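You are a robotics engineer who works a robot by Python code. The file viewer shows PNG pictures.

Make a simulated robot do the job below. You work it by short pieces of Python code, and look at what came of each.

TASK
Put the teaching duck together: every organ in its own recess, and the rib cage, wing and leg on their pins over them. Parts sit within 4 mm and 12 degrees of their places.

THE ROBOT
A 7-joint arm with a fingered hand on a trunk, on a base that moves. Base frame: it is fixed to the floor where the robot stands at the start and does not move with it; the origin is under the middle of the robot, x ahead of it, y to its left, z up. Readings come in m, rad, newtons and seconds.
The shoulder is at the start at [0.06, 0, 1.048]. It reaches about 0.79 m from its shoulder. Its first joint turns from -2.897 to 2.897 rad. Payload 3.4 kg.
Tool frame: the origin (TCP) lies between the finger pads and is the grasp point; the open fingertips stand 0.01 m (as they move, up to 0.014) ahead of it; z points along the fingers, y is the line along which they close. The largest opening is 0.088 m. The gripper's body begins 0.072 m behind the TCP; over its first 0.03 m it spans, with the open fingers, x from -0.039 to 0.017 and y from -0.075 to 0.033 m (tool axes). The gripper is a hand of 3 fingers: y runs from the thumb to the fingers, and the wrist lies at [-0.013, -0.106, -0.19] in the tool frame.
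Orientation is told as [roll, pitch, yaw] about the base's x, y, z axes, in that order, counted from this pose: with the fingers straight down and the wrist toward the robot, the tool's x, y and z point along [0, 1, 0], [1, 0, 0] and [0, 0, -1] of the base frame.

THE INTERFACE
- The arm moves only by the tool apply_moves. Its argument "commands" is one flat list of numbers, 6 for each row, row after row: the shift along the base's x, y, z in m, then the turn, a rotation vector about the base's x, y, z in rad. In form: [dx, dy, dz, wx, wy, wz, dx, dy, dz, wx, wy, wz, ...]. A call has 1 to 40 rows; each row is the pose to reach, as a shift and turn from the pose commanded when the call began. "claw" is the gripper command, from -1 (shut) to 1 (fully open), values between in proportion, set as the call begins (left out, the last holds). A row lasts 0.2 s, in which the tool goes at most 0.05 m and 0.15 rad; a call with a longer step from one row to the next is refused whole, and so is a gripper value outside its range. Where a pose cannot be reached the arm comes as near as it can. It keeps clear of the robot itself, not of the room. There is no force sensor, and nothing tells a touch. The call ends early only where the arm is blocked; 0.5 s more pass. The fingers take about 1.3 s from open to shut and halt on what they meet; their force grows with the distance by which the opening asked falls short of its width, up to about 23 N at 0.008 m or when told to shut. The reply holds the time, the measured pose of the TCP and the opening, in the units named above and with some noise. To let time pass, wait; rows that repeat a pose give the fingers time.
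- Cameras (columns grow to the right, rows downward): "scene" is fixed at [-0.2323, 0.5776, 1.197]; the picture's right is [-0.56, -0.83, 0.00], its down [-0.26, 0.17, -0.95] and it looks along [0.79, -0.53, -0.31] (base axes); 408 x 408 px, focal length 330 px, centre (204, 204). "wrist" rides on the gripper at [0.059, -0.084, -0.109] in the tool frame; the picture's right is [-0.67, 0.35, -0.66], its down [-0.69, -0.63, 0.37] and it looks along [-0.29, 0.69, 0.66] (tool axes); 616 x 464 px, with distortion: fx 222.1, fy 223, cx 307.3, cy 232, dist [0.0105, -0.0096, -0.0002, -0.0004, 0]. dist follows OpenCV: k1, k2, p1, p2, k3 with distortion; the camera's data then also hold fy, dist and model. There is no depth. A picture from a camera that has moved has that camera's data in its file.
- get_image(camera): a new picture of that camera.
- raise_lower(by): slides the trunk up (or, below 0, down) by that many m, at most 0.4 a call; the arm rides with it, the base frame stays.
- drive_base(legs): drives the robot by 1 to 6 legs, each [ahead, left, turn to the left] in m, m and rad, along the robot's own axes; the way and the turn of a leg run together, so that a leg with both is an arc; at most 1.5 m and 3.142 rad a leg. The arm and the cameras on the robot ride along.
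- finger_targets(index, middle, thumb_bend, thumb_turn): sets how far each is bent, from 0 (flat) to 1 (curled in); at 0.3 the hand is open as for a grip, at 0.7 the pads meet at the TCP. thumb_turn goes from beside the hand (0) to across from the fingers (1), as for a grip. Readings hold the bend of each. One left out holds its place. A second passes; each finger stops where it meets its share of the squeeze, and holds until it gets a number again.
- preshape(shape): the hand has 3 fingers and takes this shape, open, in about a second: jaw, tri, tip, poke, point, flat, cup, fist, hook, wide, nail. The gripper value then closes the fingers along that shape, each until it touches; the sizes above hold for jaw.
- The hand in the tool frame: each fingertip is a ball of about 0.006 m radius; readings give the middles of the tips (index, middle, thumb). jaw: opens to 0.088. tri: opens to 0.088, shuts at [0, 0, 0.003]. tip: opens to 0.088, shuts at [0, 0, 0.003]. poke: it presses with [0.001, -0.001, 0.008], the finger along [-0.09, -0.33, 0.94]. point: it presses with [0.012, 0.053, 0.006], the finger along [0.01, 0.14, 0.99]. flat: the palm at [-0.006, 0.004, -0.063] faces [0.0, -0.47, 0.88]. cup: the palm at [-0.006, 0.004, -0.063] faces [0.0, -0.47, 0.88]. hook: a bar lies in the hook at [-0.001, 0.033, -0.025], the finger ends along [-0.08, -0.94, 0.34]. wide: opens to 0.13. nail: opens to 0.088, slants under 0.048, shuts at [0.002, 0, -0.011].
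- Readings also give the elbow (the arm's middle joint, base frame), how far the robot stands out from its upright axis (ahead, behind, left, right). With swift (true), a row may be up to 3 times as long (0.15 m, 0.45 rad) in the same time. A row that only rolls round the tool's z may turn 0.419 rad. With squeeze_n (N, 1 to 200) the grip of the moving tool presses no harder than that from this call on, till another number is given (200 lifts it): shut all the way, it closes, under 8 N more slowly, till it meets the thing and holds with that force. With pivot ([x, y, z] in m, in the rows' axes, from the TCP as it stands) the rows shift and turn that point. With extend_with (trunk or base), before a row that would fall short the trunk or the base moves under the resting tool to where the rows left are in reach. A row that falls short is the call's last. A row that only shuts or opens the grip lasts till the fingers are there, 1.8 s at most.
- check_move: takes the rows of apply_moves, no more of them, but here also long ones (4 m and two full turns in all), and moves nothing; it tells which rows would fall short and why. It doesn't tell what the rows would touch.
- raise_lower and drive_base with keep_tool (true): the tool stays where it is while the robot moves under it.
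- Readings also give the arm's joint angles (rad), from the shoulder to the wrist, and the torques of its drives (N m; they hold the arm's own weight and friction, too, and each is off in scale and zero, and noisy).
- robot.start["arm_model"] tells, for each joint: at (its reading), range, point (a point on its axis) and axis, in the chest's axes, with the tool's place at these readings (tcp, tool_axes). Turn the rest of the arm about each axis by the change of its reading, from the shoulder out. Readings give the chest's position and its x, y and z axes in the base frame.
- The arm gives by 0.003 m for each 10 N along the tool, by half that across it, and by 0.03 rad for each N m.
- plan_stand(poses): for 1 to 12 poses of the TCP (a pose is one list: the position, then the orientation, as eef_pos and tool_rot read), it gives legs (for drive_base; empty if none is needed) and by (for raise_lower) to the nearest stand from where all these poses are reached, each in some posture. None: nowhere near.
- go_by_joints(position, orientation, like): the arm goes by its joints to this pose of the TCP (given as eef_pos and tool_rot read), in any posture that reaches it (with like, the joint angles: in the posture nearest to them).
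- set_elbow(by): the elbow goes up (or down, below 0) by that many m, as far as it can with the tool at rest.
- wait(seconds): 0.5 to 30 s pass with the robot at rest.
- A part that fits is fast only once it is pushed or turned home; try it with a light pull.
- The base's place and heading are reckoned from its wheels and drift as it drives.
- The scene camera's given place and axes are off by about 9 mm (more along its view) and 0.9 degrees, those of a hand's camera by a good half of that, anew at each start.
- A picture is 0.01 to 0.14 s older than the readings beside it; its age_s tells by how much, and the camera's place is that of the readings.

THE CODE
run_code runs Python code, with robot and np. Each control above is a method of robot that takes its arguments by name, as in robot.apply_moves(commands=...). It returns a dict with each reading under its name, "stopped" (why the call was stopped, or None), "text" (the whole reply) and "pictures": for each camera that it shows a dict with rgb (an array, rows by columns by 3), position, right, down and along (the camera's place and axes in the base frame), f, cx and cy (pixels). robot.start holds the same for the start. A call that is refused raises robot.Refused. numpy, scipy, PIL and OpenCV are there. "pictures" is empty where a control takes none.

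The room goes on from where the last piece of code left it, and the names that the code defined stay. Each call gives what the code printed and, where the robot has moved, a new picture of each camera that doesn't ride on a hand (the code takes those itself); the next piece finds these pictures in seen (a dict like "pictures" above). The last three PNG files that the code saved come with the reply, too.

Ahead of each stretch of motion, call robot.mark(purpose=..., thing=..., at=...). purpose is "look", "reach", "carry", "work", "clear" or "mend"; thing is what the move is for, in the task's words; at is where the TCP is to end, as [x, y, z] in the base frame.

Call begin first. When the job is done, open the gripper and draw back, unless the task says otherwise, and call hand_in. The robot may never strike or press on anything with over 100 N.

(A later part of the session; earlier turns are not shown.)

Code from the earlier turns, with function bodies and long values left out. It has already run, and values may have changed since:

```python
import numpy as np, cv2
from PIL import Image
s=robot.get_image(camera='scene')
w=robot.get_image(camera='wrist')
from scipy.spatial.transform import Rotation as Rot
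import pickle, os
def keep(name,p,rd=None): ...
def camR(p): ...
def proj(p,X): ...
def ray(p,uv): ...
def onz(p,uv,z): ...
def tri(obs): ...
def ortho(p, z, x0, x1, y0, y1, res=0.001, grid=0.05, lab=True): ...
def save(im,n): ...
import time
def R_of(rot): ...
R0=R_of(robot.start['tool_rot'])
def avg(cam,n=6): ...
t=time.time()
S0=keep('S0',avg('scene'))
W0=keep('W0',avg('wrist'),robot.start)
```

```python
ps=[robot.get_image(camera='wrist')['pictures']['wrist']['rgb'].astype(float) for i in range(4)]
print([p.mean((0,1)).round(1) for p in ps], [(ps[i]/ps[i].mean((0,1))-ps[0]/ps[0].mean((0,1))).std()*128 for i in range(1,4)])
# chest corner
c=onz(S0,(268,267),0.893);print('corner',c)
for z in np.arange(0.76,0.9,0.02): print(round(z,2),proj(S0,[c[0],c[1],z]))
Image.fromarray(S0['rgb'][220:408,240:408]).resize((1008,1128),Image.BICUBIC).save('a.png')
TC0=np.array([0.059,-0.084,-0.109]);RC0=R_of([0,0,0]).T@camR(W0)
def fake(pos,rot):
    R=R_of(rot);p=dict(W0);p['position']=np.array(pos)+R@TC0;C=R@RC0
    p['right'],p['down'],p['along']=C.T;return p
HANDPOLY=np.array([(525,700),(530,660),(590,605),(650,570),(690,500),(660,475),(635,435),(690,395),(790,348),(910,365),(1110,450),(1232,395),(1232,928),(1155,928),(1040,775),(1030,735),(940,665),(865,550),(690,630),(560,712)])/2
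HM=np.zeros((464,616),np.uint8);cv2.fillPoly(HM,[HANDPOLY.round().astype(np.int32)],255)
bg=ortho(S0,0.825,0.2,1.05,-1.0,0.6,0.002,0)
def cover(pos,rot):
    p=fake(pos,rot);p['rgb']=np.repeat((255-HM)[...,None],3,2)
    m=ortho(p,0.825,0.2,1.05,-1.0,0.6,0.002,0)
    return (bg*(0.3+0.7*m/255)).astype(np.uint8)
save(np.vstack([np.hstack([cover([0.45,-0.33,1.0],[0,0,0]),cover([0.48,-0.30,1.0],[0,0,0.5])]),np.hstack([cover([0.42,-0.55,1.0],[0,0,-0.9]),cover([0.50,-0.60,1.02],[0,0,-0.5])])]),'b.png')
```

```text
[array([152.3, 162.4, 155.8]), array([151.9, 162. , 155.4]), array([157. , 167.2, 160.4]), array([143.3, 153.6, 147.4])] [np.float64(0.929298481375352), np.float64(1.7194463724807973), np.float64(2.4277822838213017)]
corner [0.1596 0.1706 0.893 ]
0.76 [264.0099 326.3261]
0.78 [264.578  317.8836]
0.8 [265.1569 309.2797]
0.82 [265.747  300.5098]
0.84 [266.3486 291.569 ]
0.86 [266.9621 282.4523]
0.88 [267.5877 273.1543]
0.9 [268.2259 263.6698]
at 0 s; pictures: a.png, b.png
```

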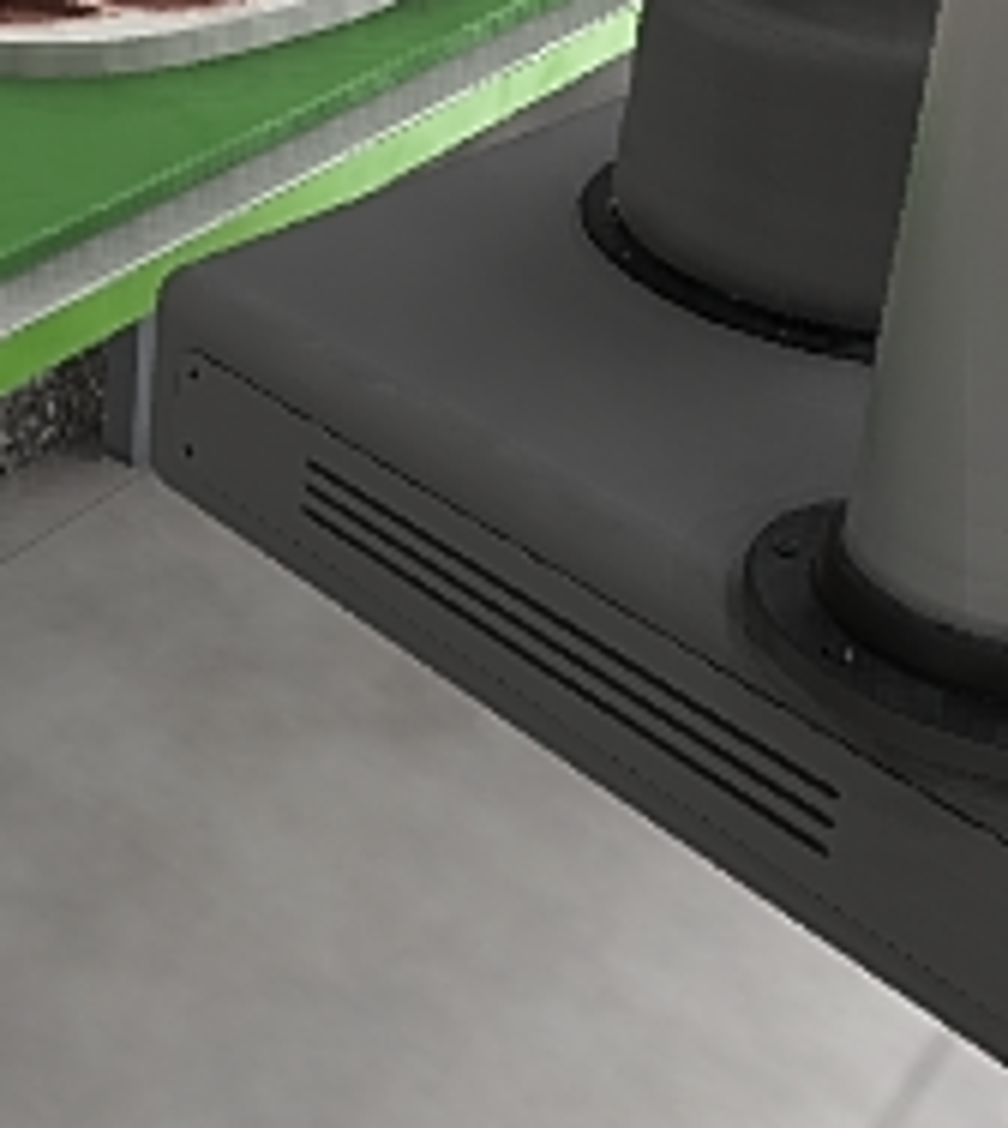

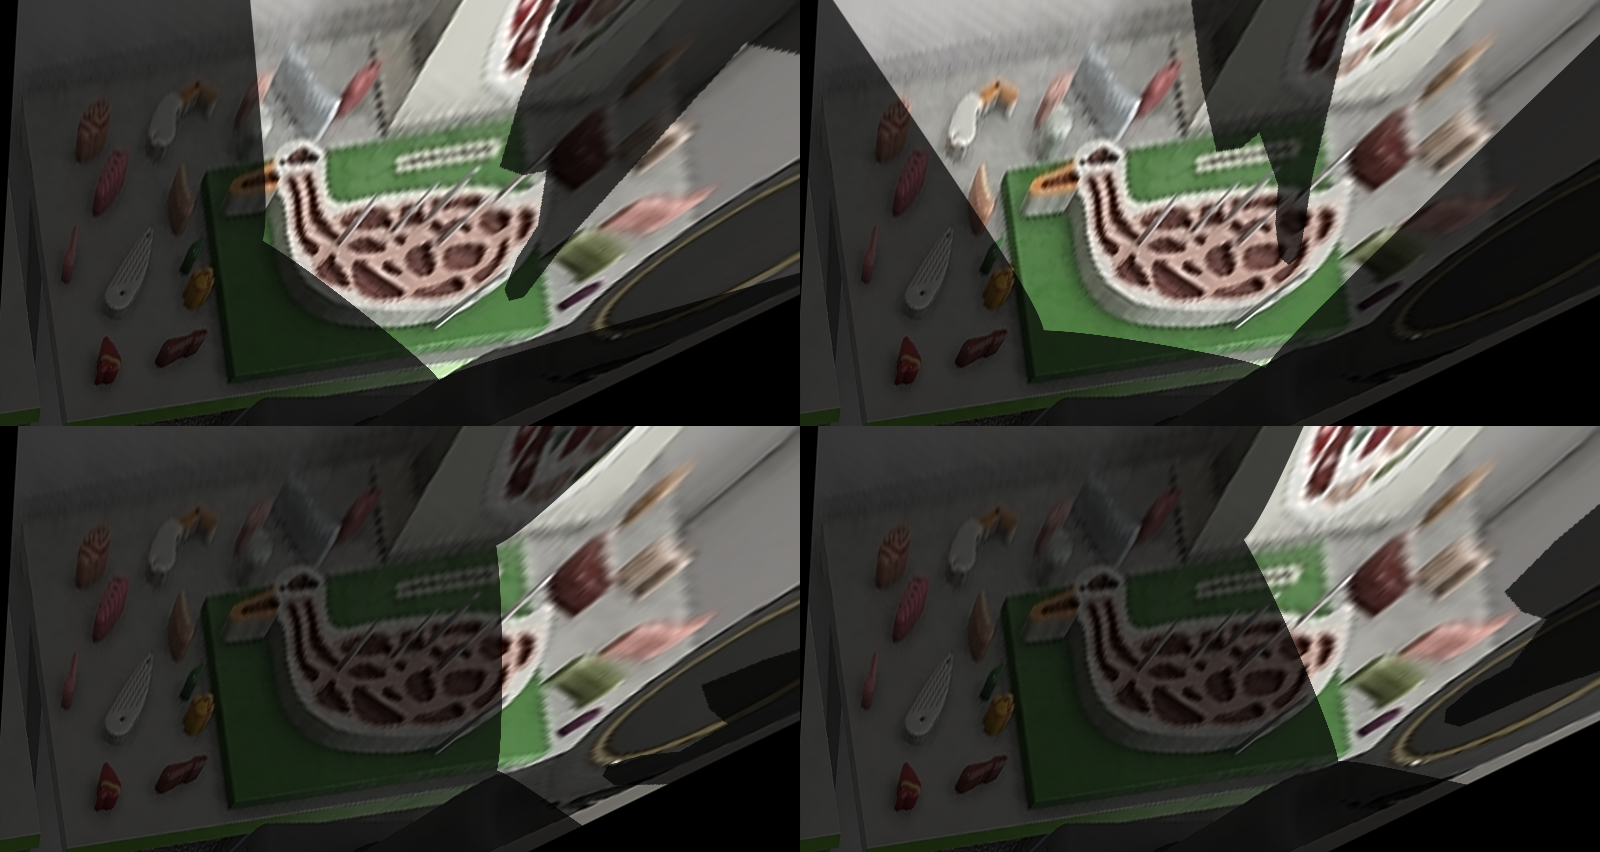

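```python
def avg(cam,n=4):
    ps=[robot.get_image(camera=cam)['pictures'][cam] for i in range(n)]
    p=dict(ps[-1]);p['rgb']=np.clip(np.mean([q['rgb'] for q in ps],0)+.5,0,255).astype(np.uint8)
    return p
CMD={'p':np.array([0.2700,-0.2788,1.1335]),'R':R_of([0,0,0])}
LAST={'r':robot.start}
def Rz(a): return Rot.from_euler('z',a).as_matrix()
def eul(R): return Rot.from_matrix(R@R_of([0,0,0]).T).as_euler('xyz')
def short(r):
    return 't=%s pos=%s rot=%s w=%s stopped=%s q=%s'%(r.get('time'),r.get('eef_pos'),r.get('tool_rot'),r.get('width'),r.get('stopped'),r.get('joint angles'))
def make_rows(wps,vmax=0.04,wmax=0.125,blend=0.03,vend=None,vstart=None):
    """wps: list of (pos,[roll,pitch,yaw]) with yaw unwrapped; smooth path from CMD"""
    e0=eul(CMD['R']);y0=CMD.get('yaw',e0[2]);e0[2]+=2*np.pi*np.round((y0-e0[2])/(2*np.pi))
    P=np.array([np.r_[CMD['p'],e0]]+[np.r_[p,e] for p,e in wps],float)
    sc=np.array([1,1,1]+[0]*3)
    L=[max(np.linalg.norm(b[:3]-a[:3]),np.linalg.norm(b[3:]-a[3:])*vmax/wmax,1e-6) for a,b in zip(P[:-1],P[1:])]
    s=np.r_[0,np.cumsum(L)];ds=0.0005
    n=max(int(s[-1]/ds),4);ss=np.linspace(0,s[-1],n+1);ds=ss[1]
    Q=np.stack([np.interp(ss,s,P[:,k]) for k in range(6)],1)
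    k=min(int(blend/ds),n//2-1)
    if k>1 and len(wps)>1:
        pad=np.vstack([2*Q[0]-Q[k:0:-1],Q,2*Q[-1]-Q[-2:-k-2:-1]])
        ker=np.hanning(2*k+1);ker/=ker.sum()
        Q=np.stack([np.convolve(pad[:,j],ker,'valid') for j in range(6)],1)
    d=np.maximum(np.linalg.norm(np.diff(Q[:,:3],axis=0),axis=1),np.linalg.norm(np.diff(Q[:,3:],axis=0),axis=1)*vmax/wmax)
    s=np.r_[0,np.cumsum(d)];acc=0.014
    v0=vstart or 0.008;v1=vend or 0.006
    v=np.minimum(vmax,np.minimum(np.sqrt(v0**2+2*acc*s),np.sqrt(v1**2+2*acc*0.7*(s[-1]-s))))
    t=np.r_[0,np.cumsum(d/(0.5*(v[1:]+v[:-1])))]
    N=int(np.ceil(t[-1]-1e-6));N=max(N,1)
    tt=np.linspace(0,t[-1],N+1)[1:]
    return np.stack([np.interp(tt,t,Q[:,j]) for j in range(6)],1)
def rel_rows(Q):
    out=[]
    for q in Q:
        out+=list(q[:3]-CMD['p'])+list(Rot.from_matrix(R_of(q[3:])@CMD['R'].T).as_rotvec())
    return [float(x) for x in out]
def run_rows(Q,verbose=True,**kw):
    for i in range(0,len(Q),40):
        q=Q[i:i+40]
        r=robot.apply_moves(commands=rel_rows(q),**kw);LAST['r']=r
        CMD['p']=q[-1,:3].copy();CMD['R']=R_of(q[-1,3:]);CMD['yaw']=q[-1,5]
        err=np.array(r['eef_pos'])-CMD['p']
        if r['stopped'] or np.linalg.norm(err)>0.006:
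            print('!!!',r['text']);raise RuntimeError('move fell short')
    if verbose: print(len(Q),'rows',short(r),'err',err*1000)
    return r
def go(wps,vmax=0.04,blend=0.03,vend=None,vstart=None,check=True,**kw):
    Q=make_rows(wps,vmax=vmax,blend=blend,vend=vend,vstart=vstart)
    if check:
        c=robot.check_move(commands=rel_rows(Q[:40]))['text']
        if not c.startswith('every row'): print(c);raise RuntimeError('not in reach')
    return run_rows(Q,**kw)
def snap(name,n=4):
    p=keep(name,avg('wrist',n),LAST['r']);p['cmd']=(CMD['p'].copy(),CMD['R'].copy());p['rd']={k:v for k,v in LAST['r'].items() if k!='pictures'}
    return p
def big(p,n,s=2): Image.fromarray(p['rgb']).resize((p['rgb'].shape[1]*s,p['rgb'].shape[0]*s),Image.BICUBIC).save(n)
robot.mark(purpose='look',thing='recesses of the duck',at=[0.50,-0.35,1.02])
r=go([([0.50,-0.35,1.02],[0,0,0.25])])
print(r['text'],r['pictures'].keys())
W1=snap('W1');big(W1,'a.png')
R=R_of(r['tool_rot']);print(R.T@(W1['position']-r['eef_pos']),R.T@camR(W1))
save(ortho(W1,0.825,0.35,0.85,-0.5,0.25,0.0005,0.05),'b.png')
```

```text
10 rows t=2.6 pos=[0.5, -0.3501, 1.0197] rot=[0.002, -0.004, 0.252] w=0.0875 stopped=None q=[0.483, 0.873, -0.789, 0.929, 1.215, 1.396, -1.414] err [ 0.  -0.1 -0.3]
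time: 2.6
eef_pos: [0.5, -0.3501, 1.0197]
tool_rot: [0.002, -0.004, 0.252]
width: 0.0875
shape: jaw
bend: [0.3, 0.3, 0.3, 0.97]
fingertips: [[0.0053, 0.0493, 0.0019], [-0.0088, 0.0503, 0.0028], [0.0002, -0.0502, 0.002]]
joint angles: [0.483, 0.873, -0.789, 0.929, 1.215, 1.396, -1.414]
joint torques: [0.29, -13.01, -2.9, -4.86, 0.34, 0.03, 0.02]
elbow: [0.2374, -0.1242, 1.1942]
joints allow a turn about the tool's z of: [2.269, -0.175]
trunk travel left (down, up): [-0.521, 0.069]
robot x, y, heading: [-0.0012, -0.0015, 0.001]
stands out: [0.565, 0.245, 0.238, 0.439]
chest position: [-0.0002, -0.0005, 1.0474]
chest axes: [[1.0, 0.0, 0.0002], [0.0, 1.0, 0.0001], [-0.0002, -0.0001, 1.0]] dict_keys([])
[ 0.0594 -0.0824 -0.1104] [[-0.6695 -0.6853 -0.2866]
 [ 0.3496 -0.631   0.6925]
 [-0.6553  0.3635  0.662 ]]
at 3 s; pictures: scene, a.png, b.png
```

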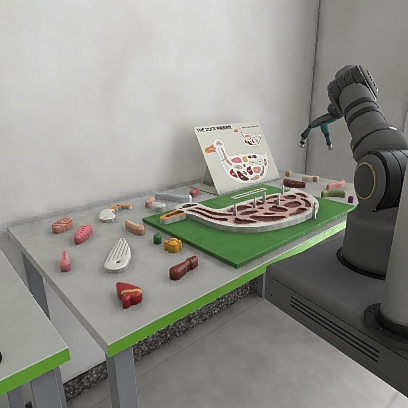

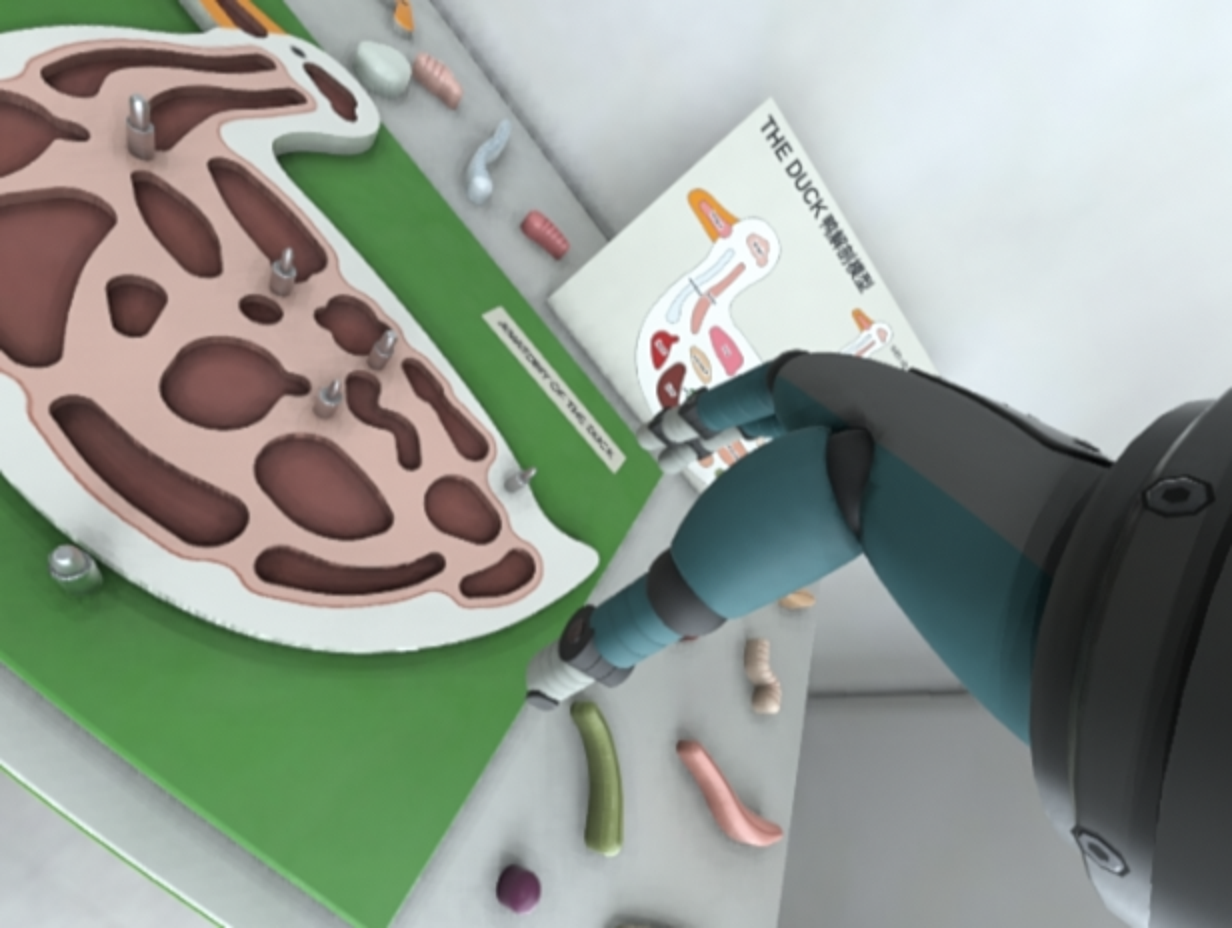

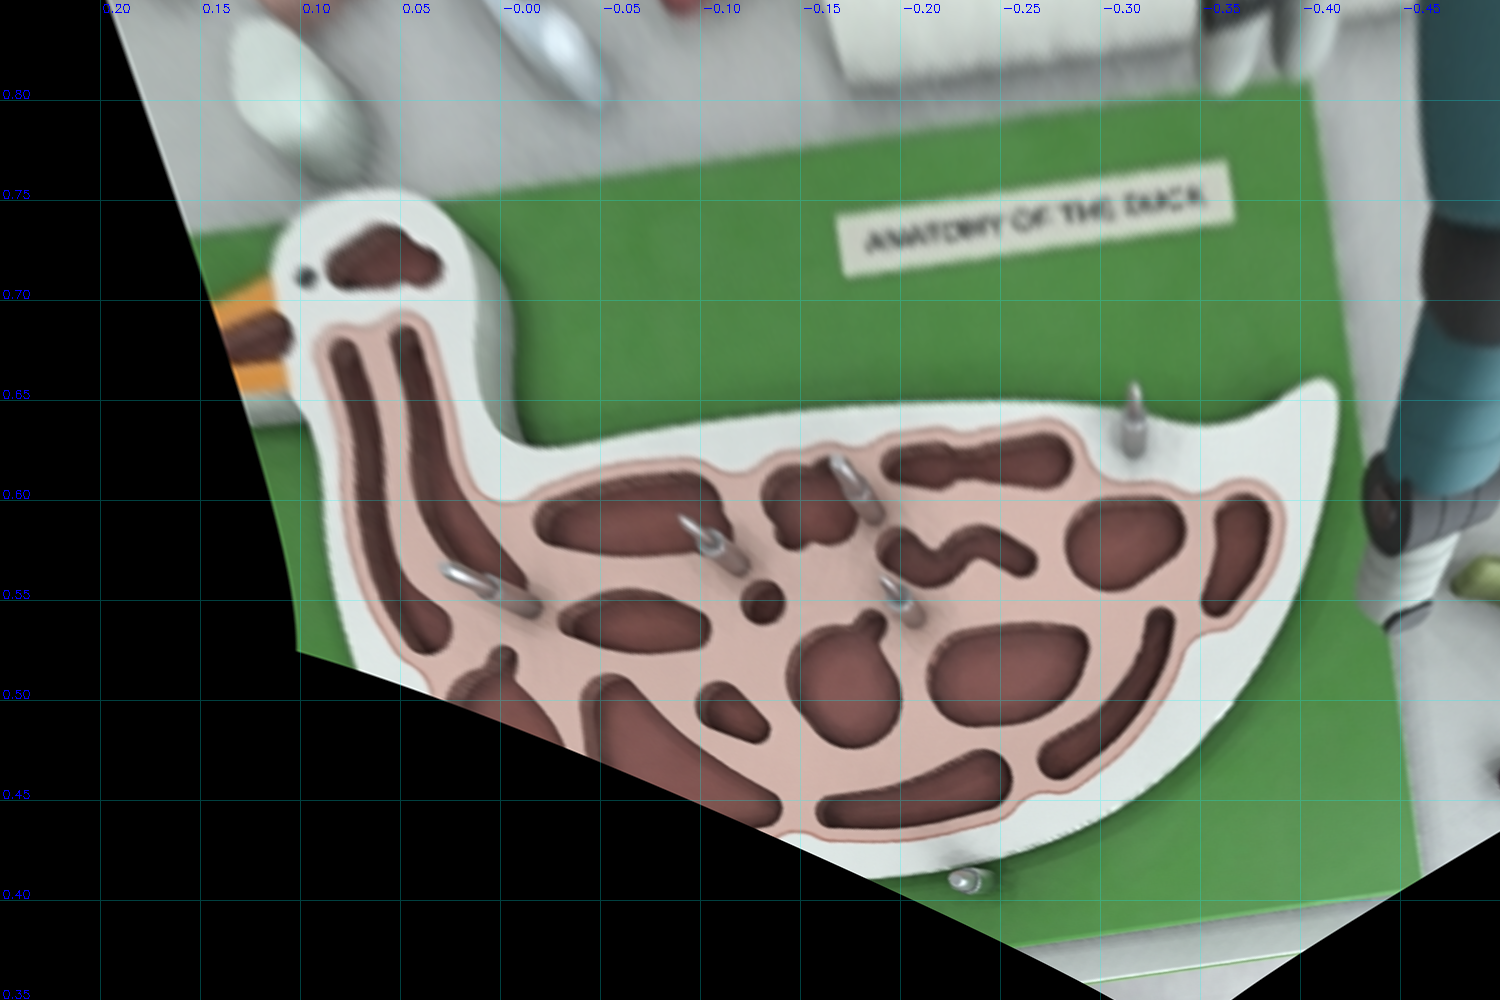

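```python
def tool_from_cam(p):
    Rt=camR(p)@RC0.T;return p['position']-Rt@TC0,Rt
def crop(p,cx,cy,hw,s):
    M=np.array([[1/s,0,cx-hw],[0,1/s,cy-hw]]);return cv2.warpAffine(p['rgb'],M,(int(2*hw*s),int(2*hw*s)),flags=cv2.INTER_CUBIC|cv2.WARP_INVERSE_MAP)
pt,Rt=tool_from_cam(W1);print(pt,eul(Rt),tool_from_cam(W0)[0])
ims=[]
for c,ids in [((335,218),[0,1]),((280,338),[2])]:
    im=crop(W1,c[0],c[1],35,10)
    for i in ids:
        X=pt+Rt@np.array(r['fingertips'][i]);uv=proj(W1,X);print(i,uv)
        sph=np.random.randn(3000,3);sph=X+0.006*sph/np.linalg.norm(sph,axis=1,keepdims=True)
        h=cv2.convexHull(((proj(W1,sph)-np.array(c)+35)*10).astype(np.int32));cv2.polylines(im,[h],True,(255,0,0),1)
    ims.append(im)
save(np.hstack(ims),'a.png')
save(ortho(W1,0.81,0.35,1.0,-0.85,-0.35,0.0007,0.05),'b.png')
```

```text
[ 0.5011 -0.3497  1.0209] [ 0.0005 -0.0008  0.251 ] [ 0.2693 -0.2791  1.1337]
0 [319.2308 224.1008]
1 [329.8592 235.5252]
2 [264.9701 349.5615]
at 3 s; pictures: a.png, b.png
```

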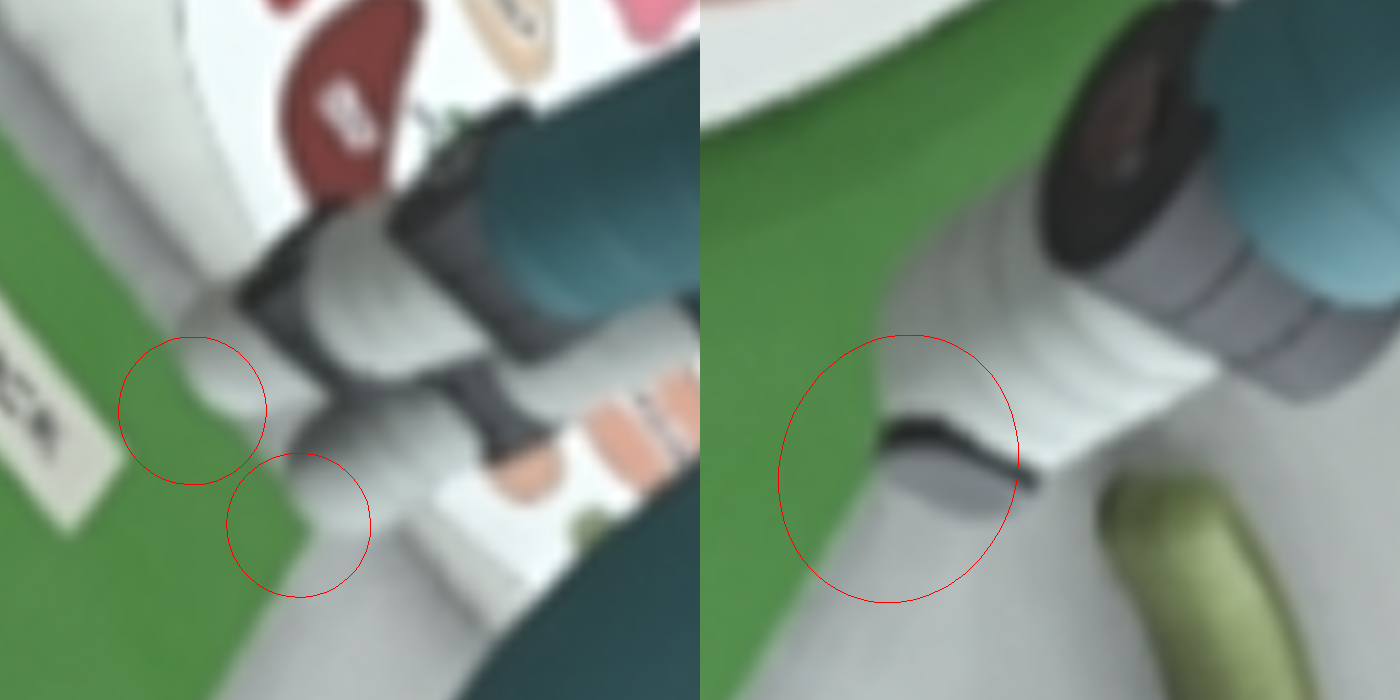

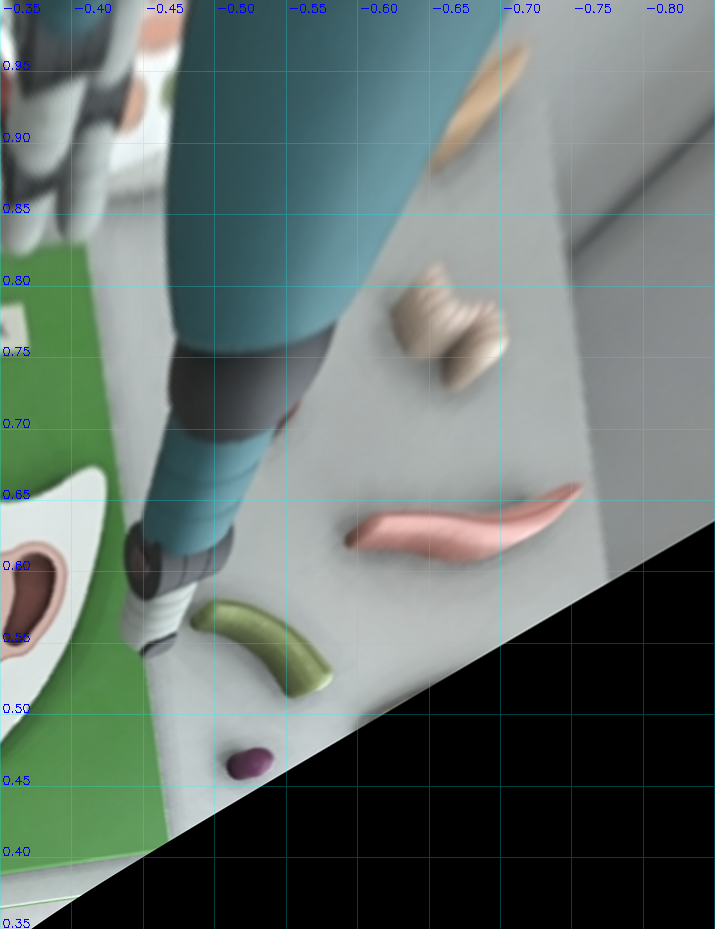

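```python
bg=ortho(W0,0.825,0.2,1.05,-1.0,0.6,0.002,0)
cs=[([0.42,-0.36,1.02],[0,0.35,-0.7]),([0.44,-0.40,1.02],[0,0.3,-0.5]),([0.42,-0.40,1.02],[0.35,0.1,-0.9]),([0.42,-0.42,1.0],[0.25,0.25,-0.75])]
ims=[cover(*c) for c in cs]
save(np.vstack([np.hstack(ims[:2]),np.hstack(ims[2:])]),'b.png')
for c in cs: print(robot.check_move(commands=rel_rows(make_rows([c])))['text'][:200])
```

```text
every row is in reach
fingertips at the last pose, as now bent (base frame): [[0.457, -0.386, 1.002], [0.449, -0.397, 1.001], [0.383, -0.33, 1.037]]
every row is in reach
fingertips at the last pose, as now bent (base frame): [[0.482, -0.418, 1.004], [0.476, -0.431, 1.003], [0.397, -0.377, 1.034]]
every row is in reach
fingertips at the last pose, as now bent (base frame): [[0.454, -0.435, 1.016], [0.444, -0.443, 1.01], [0.389, -0.361, 1.025]]
every row is in reach
fingertips at the last pose, as now bent (base frame): [[0.458, -0.449, 0.988], [0.448, -0.458, 0.983], [0.384, -0.387, 1.012]]
at 3 s; pictures: scene, b.png
```

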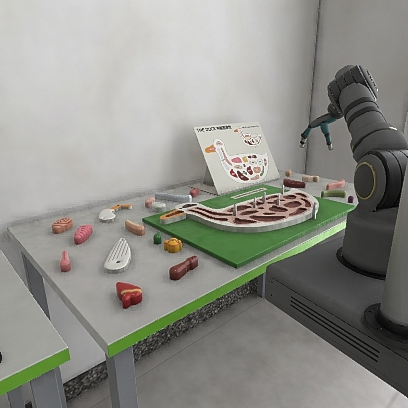

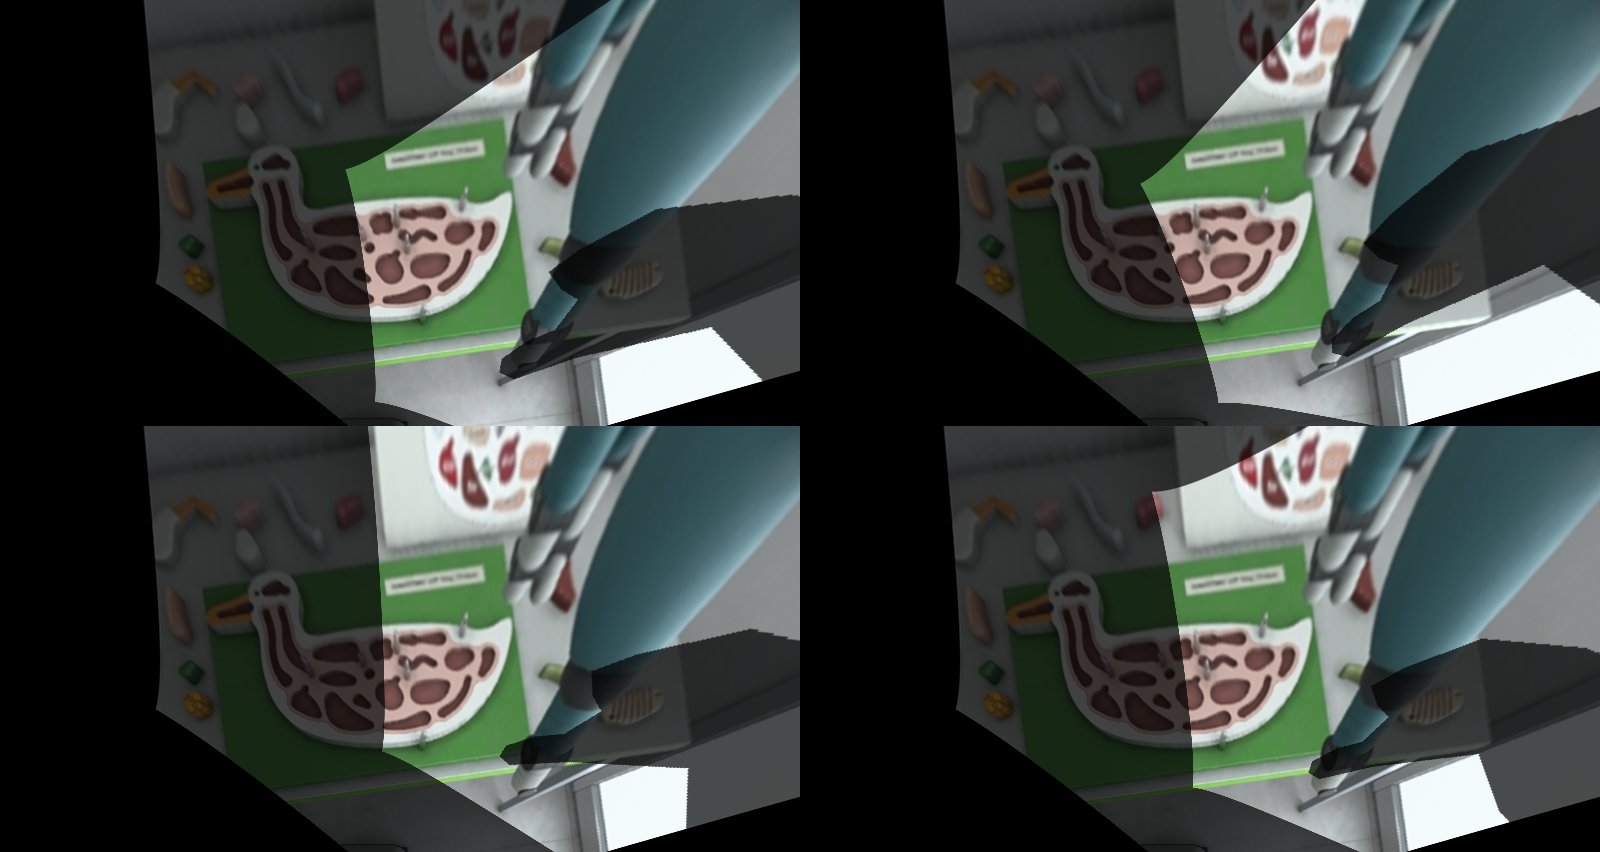

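```python
robot.mark(purpose='look',thing='organs right of the duck',at=[0.42,-0.44,1.0])
r=go([([0.42,-0.44,1.0],[0.35,0.15,-1.05])])
W2=snap('W2');big(W2,'a.png')
R=R_of(r['tool_rot']);print(R.T@(W2['position']-r['eef_pos']),tool_from_cam(W2)[0],eul(tool_from_cam(W2)[1]))
save(ortho(W2,0.815,0.3,1.0,-0.85,-0.1,0.0007,0.05),'b.png')
```

```text
14 rows t=5.9 pos=[0.4194, -0.4398, 1.0018] rot=[0.354, 0.15, -1.049] w=0.0875 stopped=None q=[0.394, 0.85, -1.07, 1.265, 1.236, 1.077, -0.377] err [-0.6  0.2  1.8]
[ 0.0588 -0.0835 -0.107 ] [ 0.42   -0.4398  0.9998] [ 0.3553  0.1496 -1.0509]
at 6 s; pictures: scene, a.png, b.png
```

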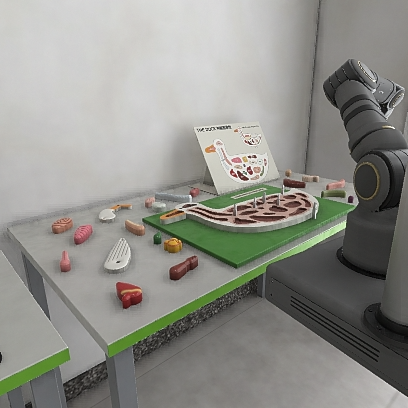

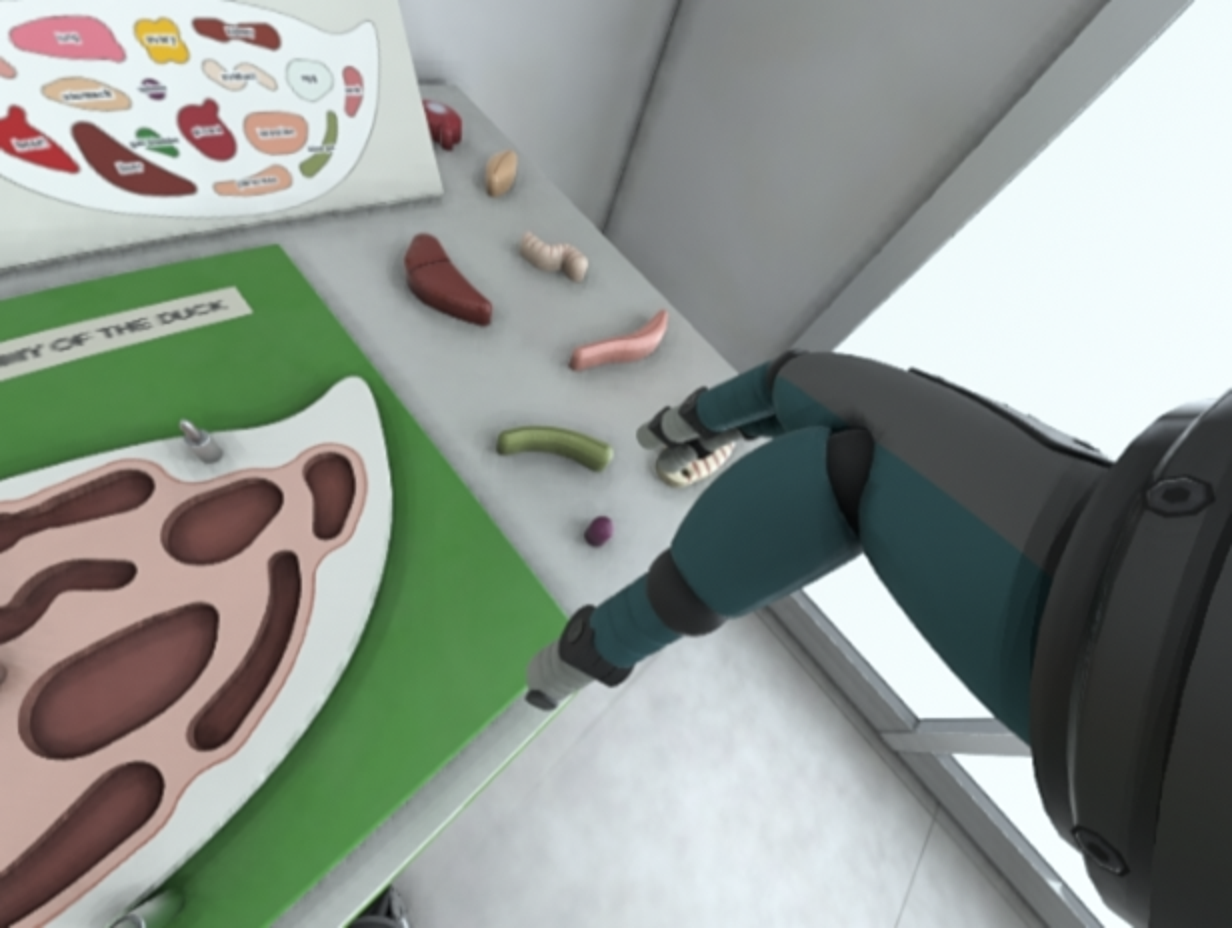

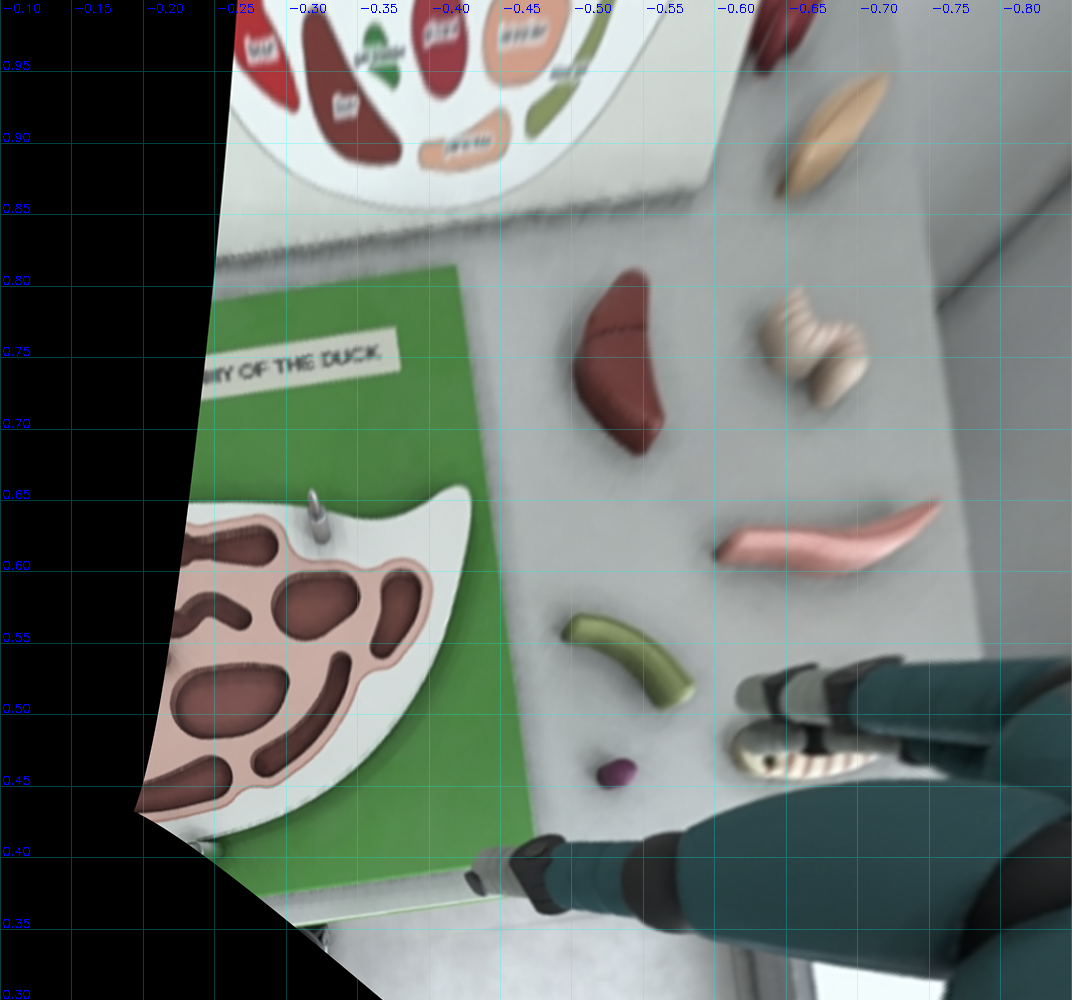

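```python
from scipy import ndimage as ndi
from scipy.optimize import least_squares
from scipy.spatial import cKDTree
def samp(img,uv,order=3):
    uv=np.asarray(uv);return ndi.map_coordinates(img,[uv[...,1].ravel(),uv[...,0].ravel()],order=order,mode='nearest').reshape(uv.shape[:-1])
def resample(C,ds,closed=True):
    C=np.asarray(C,float)
    if closed:C=np.vstack([C,C[:1]])
    s=np.r_[0,np.cumsum(np.linalg.norm(np.diff(C,axis=0),axis=1))];n=max(int(round(s[-1]/ds)),8)
    t=np.linspace(0,s[-1],n,endpoint=not closed);return np.stack([np.interp(t,s,C[:,k]) for k in range(C.shape[1])],1)
def smooth(C,sg): return ndi.gaussian_filter1d(C,sg,axis=0,mode='wrap')
def area(C): return 0.5*np.sum(C[:,0]*np.roll(C[:,1],-1)-C[:,1]*np.roll(C[:,0],-1))
def normals(C):
    T=np.roll(C,-1,0)-np.roll(C,1,0);T/=np.linalg.norm(T,axis=1,keepdims=True)+1e-12
    return np.stack([T[:,1],-T[:,0]],1)*np.sign(area(C))
def centroid(C):
    a=C[:,0]*np.roll(C[:,1],-1)-C[:,1]*np.roll(C[:,0],-1);return ((C+np.roll(C,-1,0))*a[:,None]).sum(0)/(3*a.sum())
def recess_edges(p,hm=None):
    """subpixel rim points (pixels), with outward normals"""
    im=p['rgb'].astype(float);R,G,B=im[...,0],im[...,1],im[...,2]
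    L=(G+B+R)/3
    up=cv2.resize(im.astype(np.float32),None,fx=3,fy=3,interpolation=cv2.INTER_CUBIC)
    m=((up[...,1]<118)&(up[...,0]>up[...,1]*1.12)&(up[...,2]>up[...,1]*0.8)&(up[...,2]<up[...,1]*1.2)).astype(np.uint8)
    cs,_=cv2.findContours(m,cv2.RETR_EXTERNAL,cv2.CHAIN_APPROX_NONE);out=[]
    hm=cv2.dilate(HM if hm is None else hm,np.ones((11,11),np.uint8))
    for c in cs:
        if cv2.contourArea(c)<250: continue
        C=smooth(resample((c[:,0]+0.5)/3-0.5,1.0),1.2);N=normals(C)
        t=np.arange(-3.5,3.51,0.1);pr=samp(L,C[:,None]+N[:,None]*t[None,:,None])
        g=ndi.gaussian_filter1d(pr,4,axis=1,order=1,mode='nearest');k=np.argmax(g[:,12:-12],1)+12
        i=np.arange(len(C));a,b,cc=g[i,k-1],g[i,k],g[i,k+1];off=t[k]+0.1*np.clip(0.5*(a-cc)/(a-2*b+cc-1e-9),-1,1)
        E=C+N*off[:,None]
        o=E+N*3;oR,oG,oB=samp(R,o,1),samp(G,o,1),samp(B,o,1)
        ok=(b>1.3)&(abs(off)<1.6)&(E[:,0]>3)&(E[:,1]>3)&(E[:,0]<612)&(E[:,1]<460)&(samp(hm,E,0)==0)&(((oR>oG*1.08)&(oR>150))|(oG>190))
        out.append((E,N,ok))
    return out
def show_edges(p,es,s=2):
    im=cv2.resize(p['rgb'],None,fx=s,fy=s,interpolation=cv2.INTER_CUBIC)
    for E,N,ok in es:
        for e,o in zip(E,ok): cv2.circle(im,tuple(((e+0.5)*s-0.5).round().astype(int).tolist()),0,(0,255,0) if o else (0,0,255),-1)
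    return im
def on_duck(p,es,z=0.825):
    out=[]
    for E,N,ok in es:
        X=onz(p,E.mean(0),z)
        if 0.43<X[0]<0.745 and -0.40<X[1]<0.19 and X[0]-0.14*(-X[1])>0.40 and not (X[1]<-0.1 and X[0]>0.66): out.append((E,N,ok))
    return out
for p in (W0,W1,W2): p['es']=on_duck(p,recess_edges(p))
save(show_edges(W1,W1['es'],3)[:1050,:1000],'a.png');save(show_edges(W0,W0['es'],4)[100:1100,440:1300],'b.png');save(show_edges(W2,W2['es'],3)[500:,:700],'c.png')
```

```text
at 6 s; pictures: a.png, b.png, c.png
```

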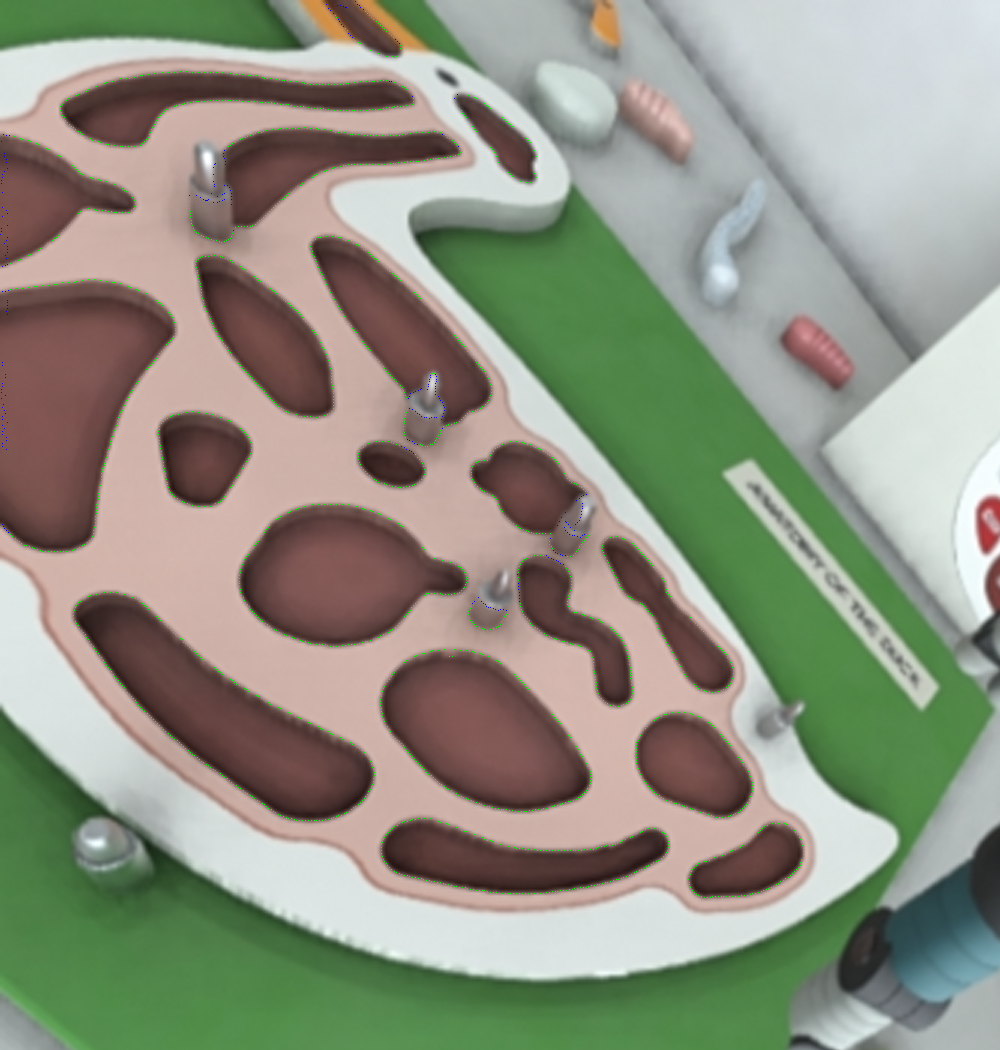

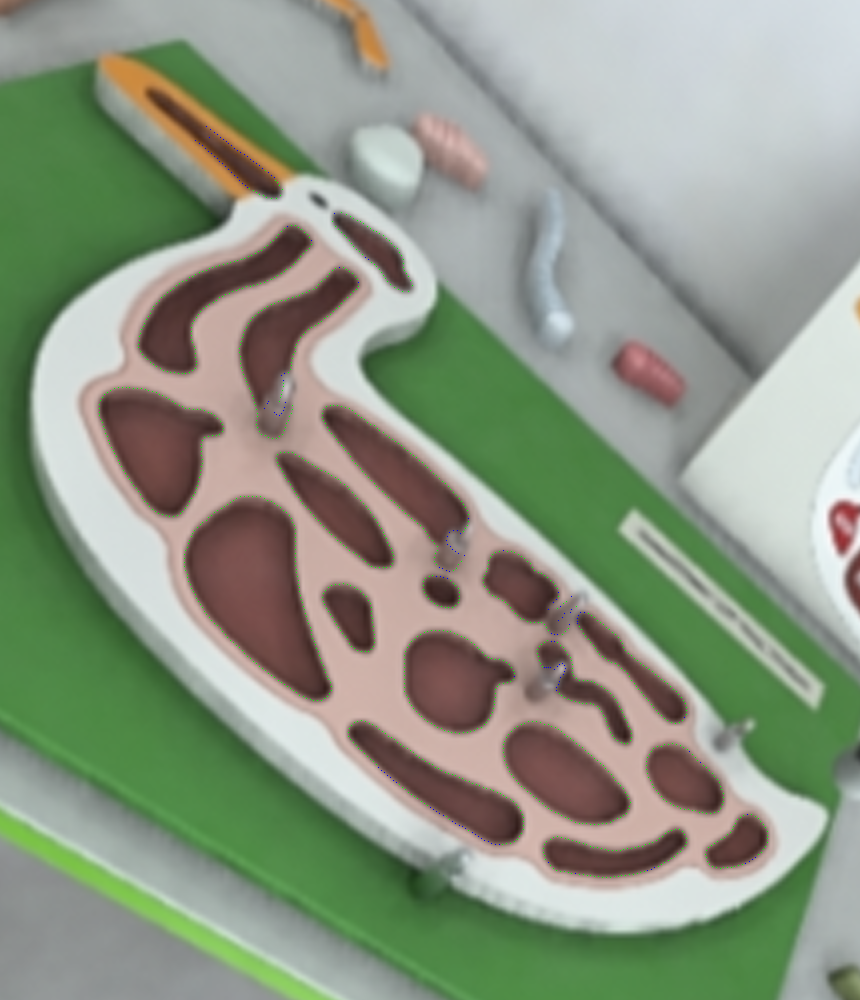

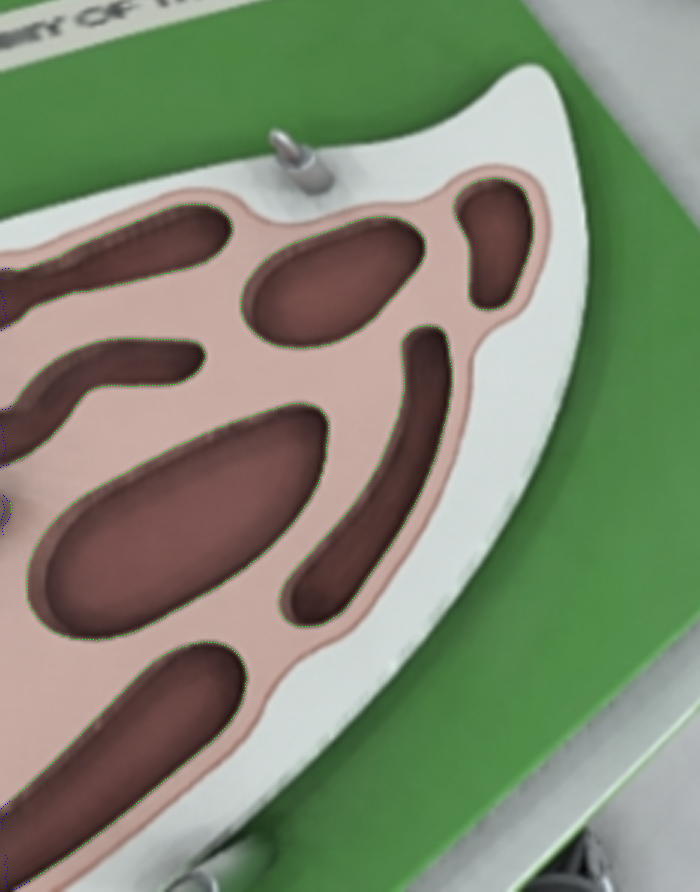

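```python
# chart rectification for extra tie points
TL=np.array([0.9345,-0.1561,1.0805]);BL=np.array([0.8022,-0.1796,0.8249]);TR=np.array([0.9738,-0.548,1.0819])
eu=(TR-TL);eu/=np.linalg.norm(eu);ev=BL-TL;ev-=eu*(ev@eu);ev/=np.linalg.norm(ev)
def chartX(a,b): return TL+(np.asarray(a)[...,None]*0.001-0.03)*eu+(np.asarray(b)[...,None]*0.001-0.03)*ev
A,B=np.meshgrid(np.arange(480.),np.arange(370.))
def rect(p):
    uv=proj(p,chartX(A,B)).astype(np.float32)
    im=cv2.remap(p['rgb'],uv[...,0],uv[...,1],cv2.INTER_CUBIC);m=cv2.remap(255-cv2.dilate(HM,np.ones((7,7),np.uint8)),uv[...,0],uv[...,1],cv2.INTER_NEAREST)
    return im,m
RC=[rect(p) for p in (W0,W1,W2)]
save(np.hstack([x[0] for x in RC]),'a.png')
def match(ia,ib,c,hw=16,sr=14):
    (a,ma),(b,mb)=RC[ia],RC[ib];x,y=c
    if ma[y-hw:y+hw+1,x-hw:x+hw+1].min()==0: return None
    T=cv2.GaussianBlur(a,(0,0),1.0)[y-hw:y+hw+1,x-hw:x+hw+1].astype(np.float32)
    if T.std()<18: return None
    I=cv2.GaussianBlur(b,(0,0),1.0)[y-hw-sr:y+hw+sr+1,x-hw-sr:x+hw+sr+1].astype(np.float32)
    S=cv2.matchTemplate(I,T,cv2.TM_CCOEFF_NORMED);j,i=np.unravel_index(S.argmax(),S.shape)
    if S.max()<0.93 or min(i,j)<1 or max(i,j)>2*sr-1: return None
    H=np.array([[S[j,i+1]-2*S[j,i]+S[j,i-1],(S[j+1,i+1]+S[j-1,i-1]-S[j+1,i-1]-S[j-1,i+1])/4],[0,S[j+1,i]-2*S[j,i]+S[j-1,i]]]);H[1,0]=H[0,1]
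    if np.linalg.eigvalsh(-H).min()<0.006: return None
    d=-np.linalg.solve(H,[(S[j,i+1]-S[j,i-1])/2,(S[j+1,i]-S[j-1,i])/2])
    q=np.array([x+i-sr+d[0],y+j-sr+d[1]]);qi=q.round().astype(int)
    if mb[qi[1]-hw:qi[1]+hw+1,qi[0]-hw:qi[0]+hw+1].min()==0: return None
    return q
TIES=[];Ws=[W0,W1,W2]
for y in range(35,335,18):
  for x in range(35,445,18):
    obs=[(0,proj(W0,chartX(x,y)))]
    for ib in (1,2):
        q=match(0,ib,(x,y))
        if q is not None: obs.append((ib,proj(Ws[ib],chartX(*q))))
    if len(obs)>1: TIES.append((obs,chartX(x,y)))
print(len(TIES),sum(len(o)==3 for o,_ in TIES),sum(o[-1][0]==2 for o,_ in TIES))
for p in Ws: p['T']=tool_from_cam(p)
def with_mount(p,m,dp=None):
    pt,Rt=p['T']
    if dp is not None: pt=pt+dp[:3];Rt=Rot.from_rotvec(dp[3:]).as_matrix()@Rt
    q=dict(p);q['position']=pt+Rt@(TC0+m[:3]);C=Rt@Rot.from_rotvec(m[3:]).as_matrix()@RC0
    q['right'],q['down'],q['along']=C.T;return q
def pts_of(p):
    E=np.vstack([e[ok] for e,n,ok in p['es']]);N=np.vstack([n[ok] for e,n,ok in p['es']]);return E,N
EN=[pts_of(p) for p in Ws]
def plane_pts(q,E,N,z):
    X=onz(q,E,z)[:,:2];T=onz(q,E+0.5*np.stack([-N[:,1],N[:,0]],1),z)[:,:2]-X;O=onz(q,E+N,z)[:,:2]-X
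    n=np.stack([T[:,1],-T[:,0]],1);n/=np.linalg.norm(n,axis=1,keepdims=True);sc=(n*O).sum(1);return X,n*np.sign(sc)[:,None],abs(sc)
def ba(x,thr):
    def views(x): return [with_mount(p,x[:6],x[8+6*i:14+6*i]) for i,p in enumerate(Ws)]
    V=views(x);P=[plane_pts(v,*en,x[6]) for v,en in zip(V,EN)];prs=[]
    for a,b in [(0,1),(2,1),(0,2)]:
        d,j=cKDTree(np.c_[P[b][0],P[b][1]*0.005]).query(np.c_[P[a][0],P[a][1]*0.005]);i=np.where(d<thr)[0][::2];prs.append((a,b,i,j[i]))
    def f(x):
        V=views(x);P=[plane_pts(v,en[0]+x[7]*en[1],en[1],x[6]) for v,en in zip(V,EN)];r=[]
        for a,b,i,j in prs: r.append(((P[a][0][i]-P[b][0][j])*P[b][1][j]).sum(1)/np.hypot(P[a][2][i],P[b][2][j])/0.5)
        for obs,_ in TIES:
            A_=np.zeros((3,3));b_=np.zeros(3);ds=[]
            for k,uv in obs:
                d=ray(V[k],uv)[0];M=np.eye(3)-np.outer(d,d);A_+=M;b_+=M@V[k]['position']
            X=np.linalg.solve(A_,b_)
            for k,uv in obs: r.append((proj(V[k],X)-uv)/0.4)
        r=np.concatenate(r);r=np.sign(r)*np.sqrt(np.log1p(r*r))
        return np.r_[r,x[:3]/0.004,x[3:6]/0.008,x[7]/0.3,x[8:]/np.tile([0.0005]*3+[0.001]*3,3)]
    s=least_squares(f,x,x_scale=0.001,max_nfev=8);return s,[len(p[2]) for p in prs]
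x=np.zeros(8+18);x[6]=0.825
for thr in (0.012,0.006,0.003,0.0025):
    s,n=ba(x,thr);x=s.x;print(n,s.cost,x[:8])
print(x[8:].reshape(3,6)*1000);print(np.sqrt(np.diag(np.linalg.inv(s.jac.T@s.jac)))[:8])
```

```text
66 0 1
[705, 680, 133] 812.5799995767172 [ 0.0003 -0.0073  0.0034  0.0044  0.0014 -0.0006  0.8321  0.3567]
[692, 704, 218] 55.03150178000399 [ 0.0002 -0.0067  0.0022  0.0079  0.0012 -0.0009  0.8324  0.2767]
[676, 704, 216] 45.07211412298236 [ 0.0002 -0.0067  0.0021  0.0079  0.0012 -0.0009  0.8324  0.277 ]
[672, 704, 215] 42.41660977459525 [ 0.0001 -0.0067  0.0021  0.0079  0.0013 -0.0008  0.8324  0.2737]
[[ 0.1025 -0.0357  0.2634 -0.4436 -0.1218 -0.272 ]
 [-0.0709 -0.0577 -0.4482 -0.049  -0.2123 -0.3273]
 [-0.0317  0.0934  0.1848  0.4445 -0.5016  0.6368]]
[0.0008 0.0013 0.0038 0.0014 0.0015 0.003  0.0038 0.0337]
at 6 s; pictures: a.png
```

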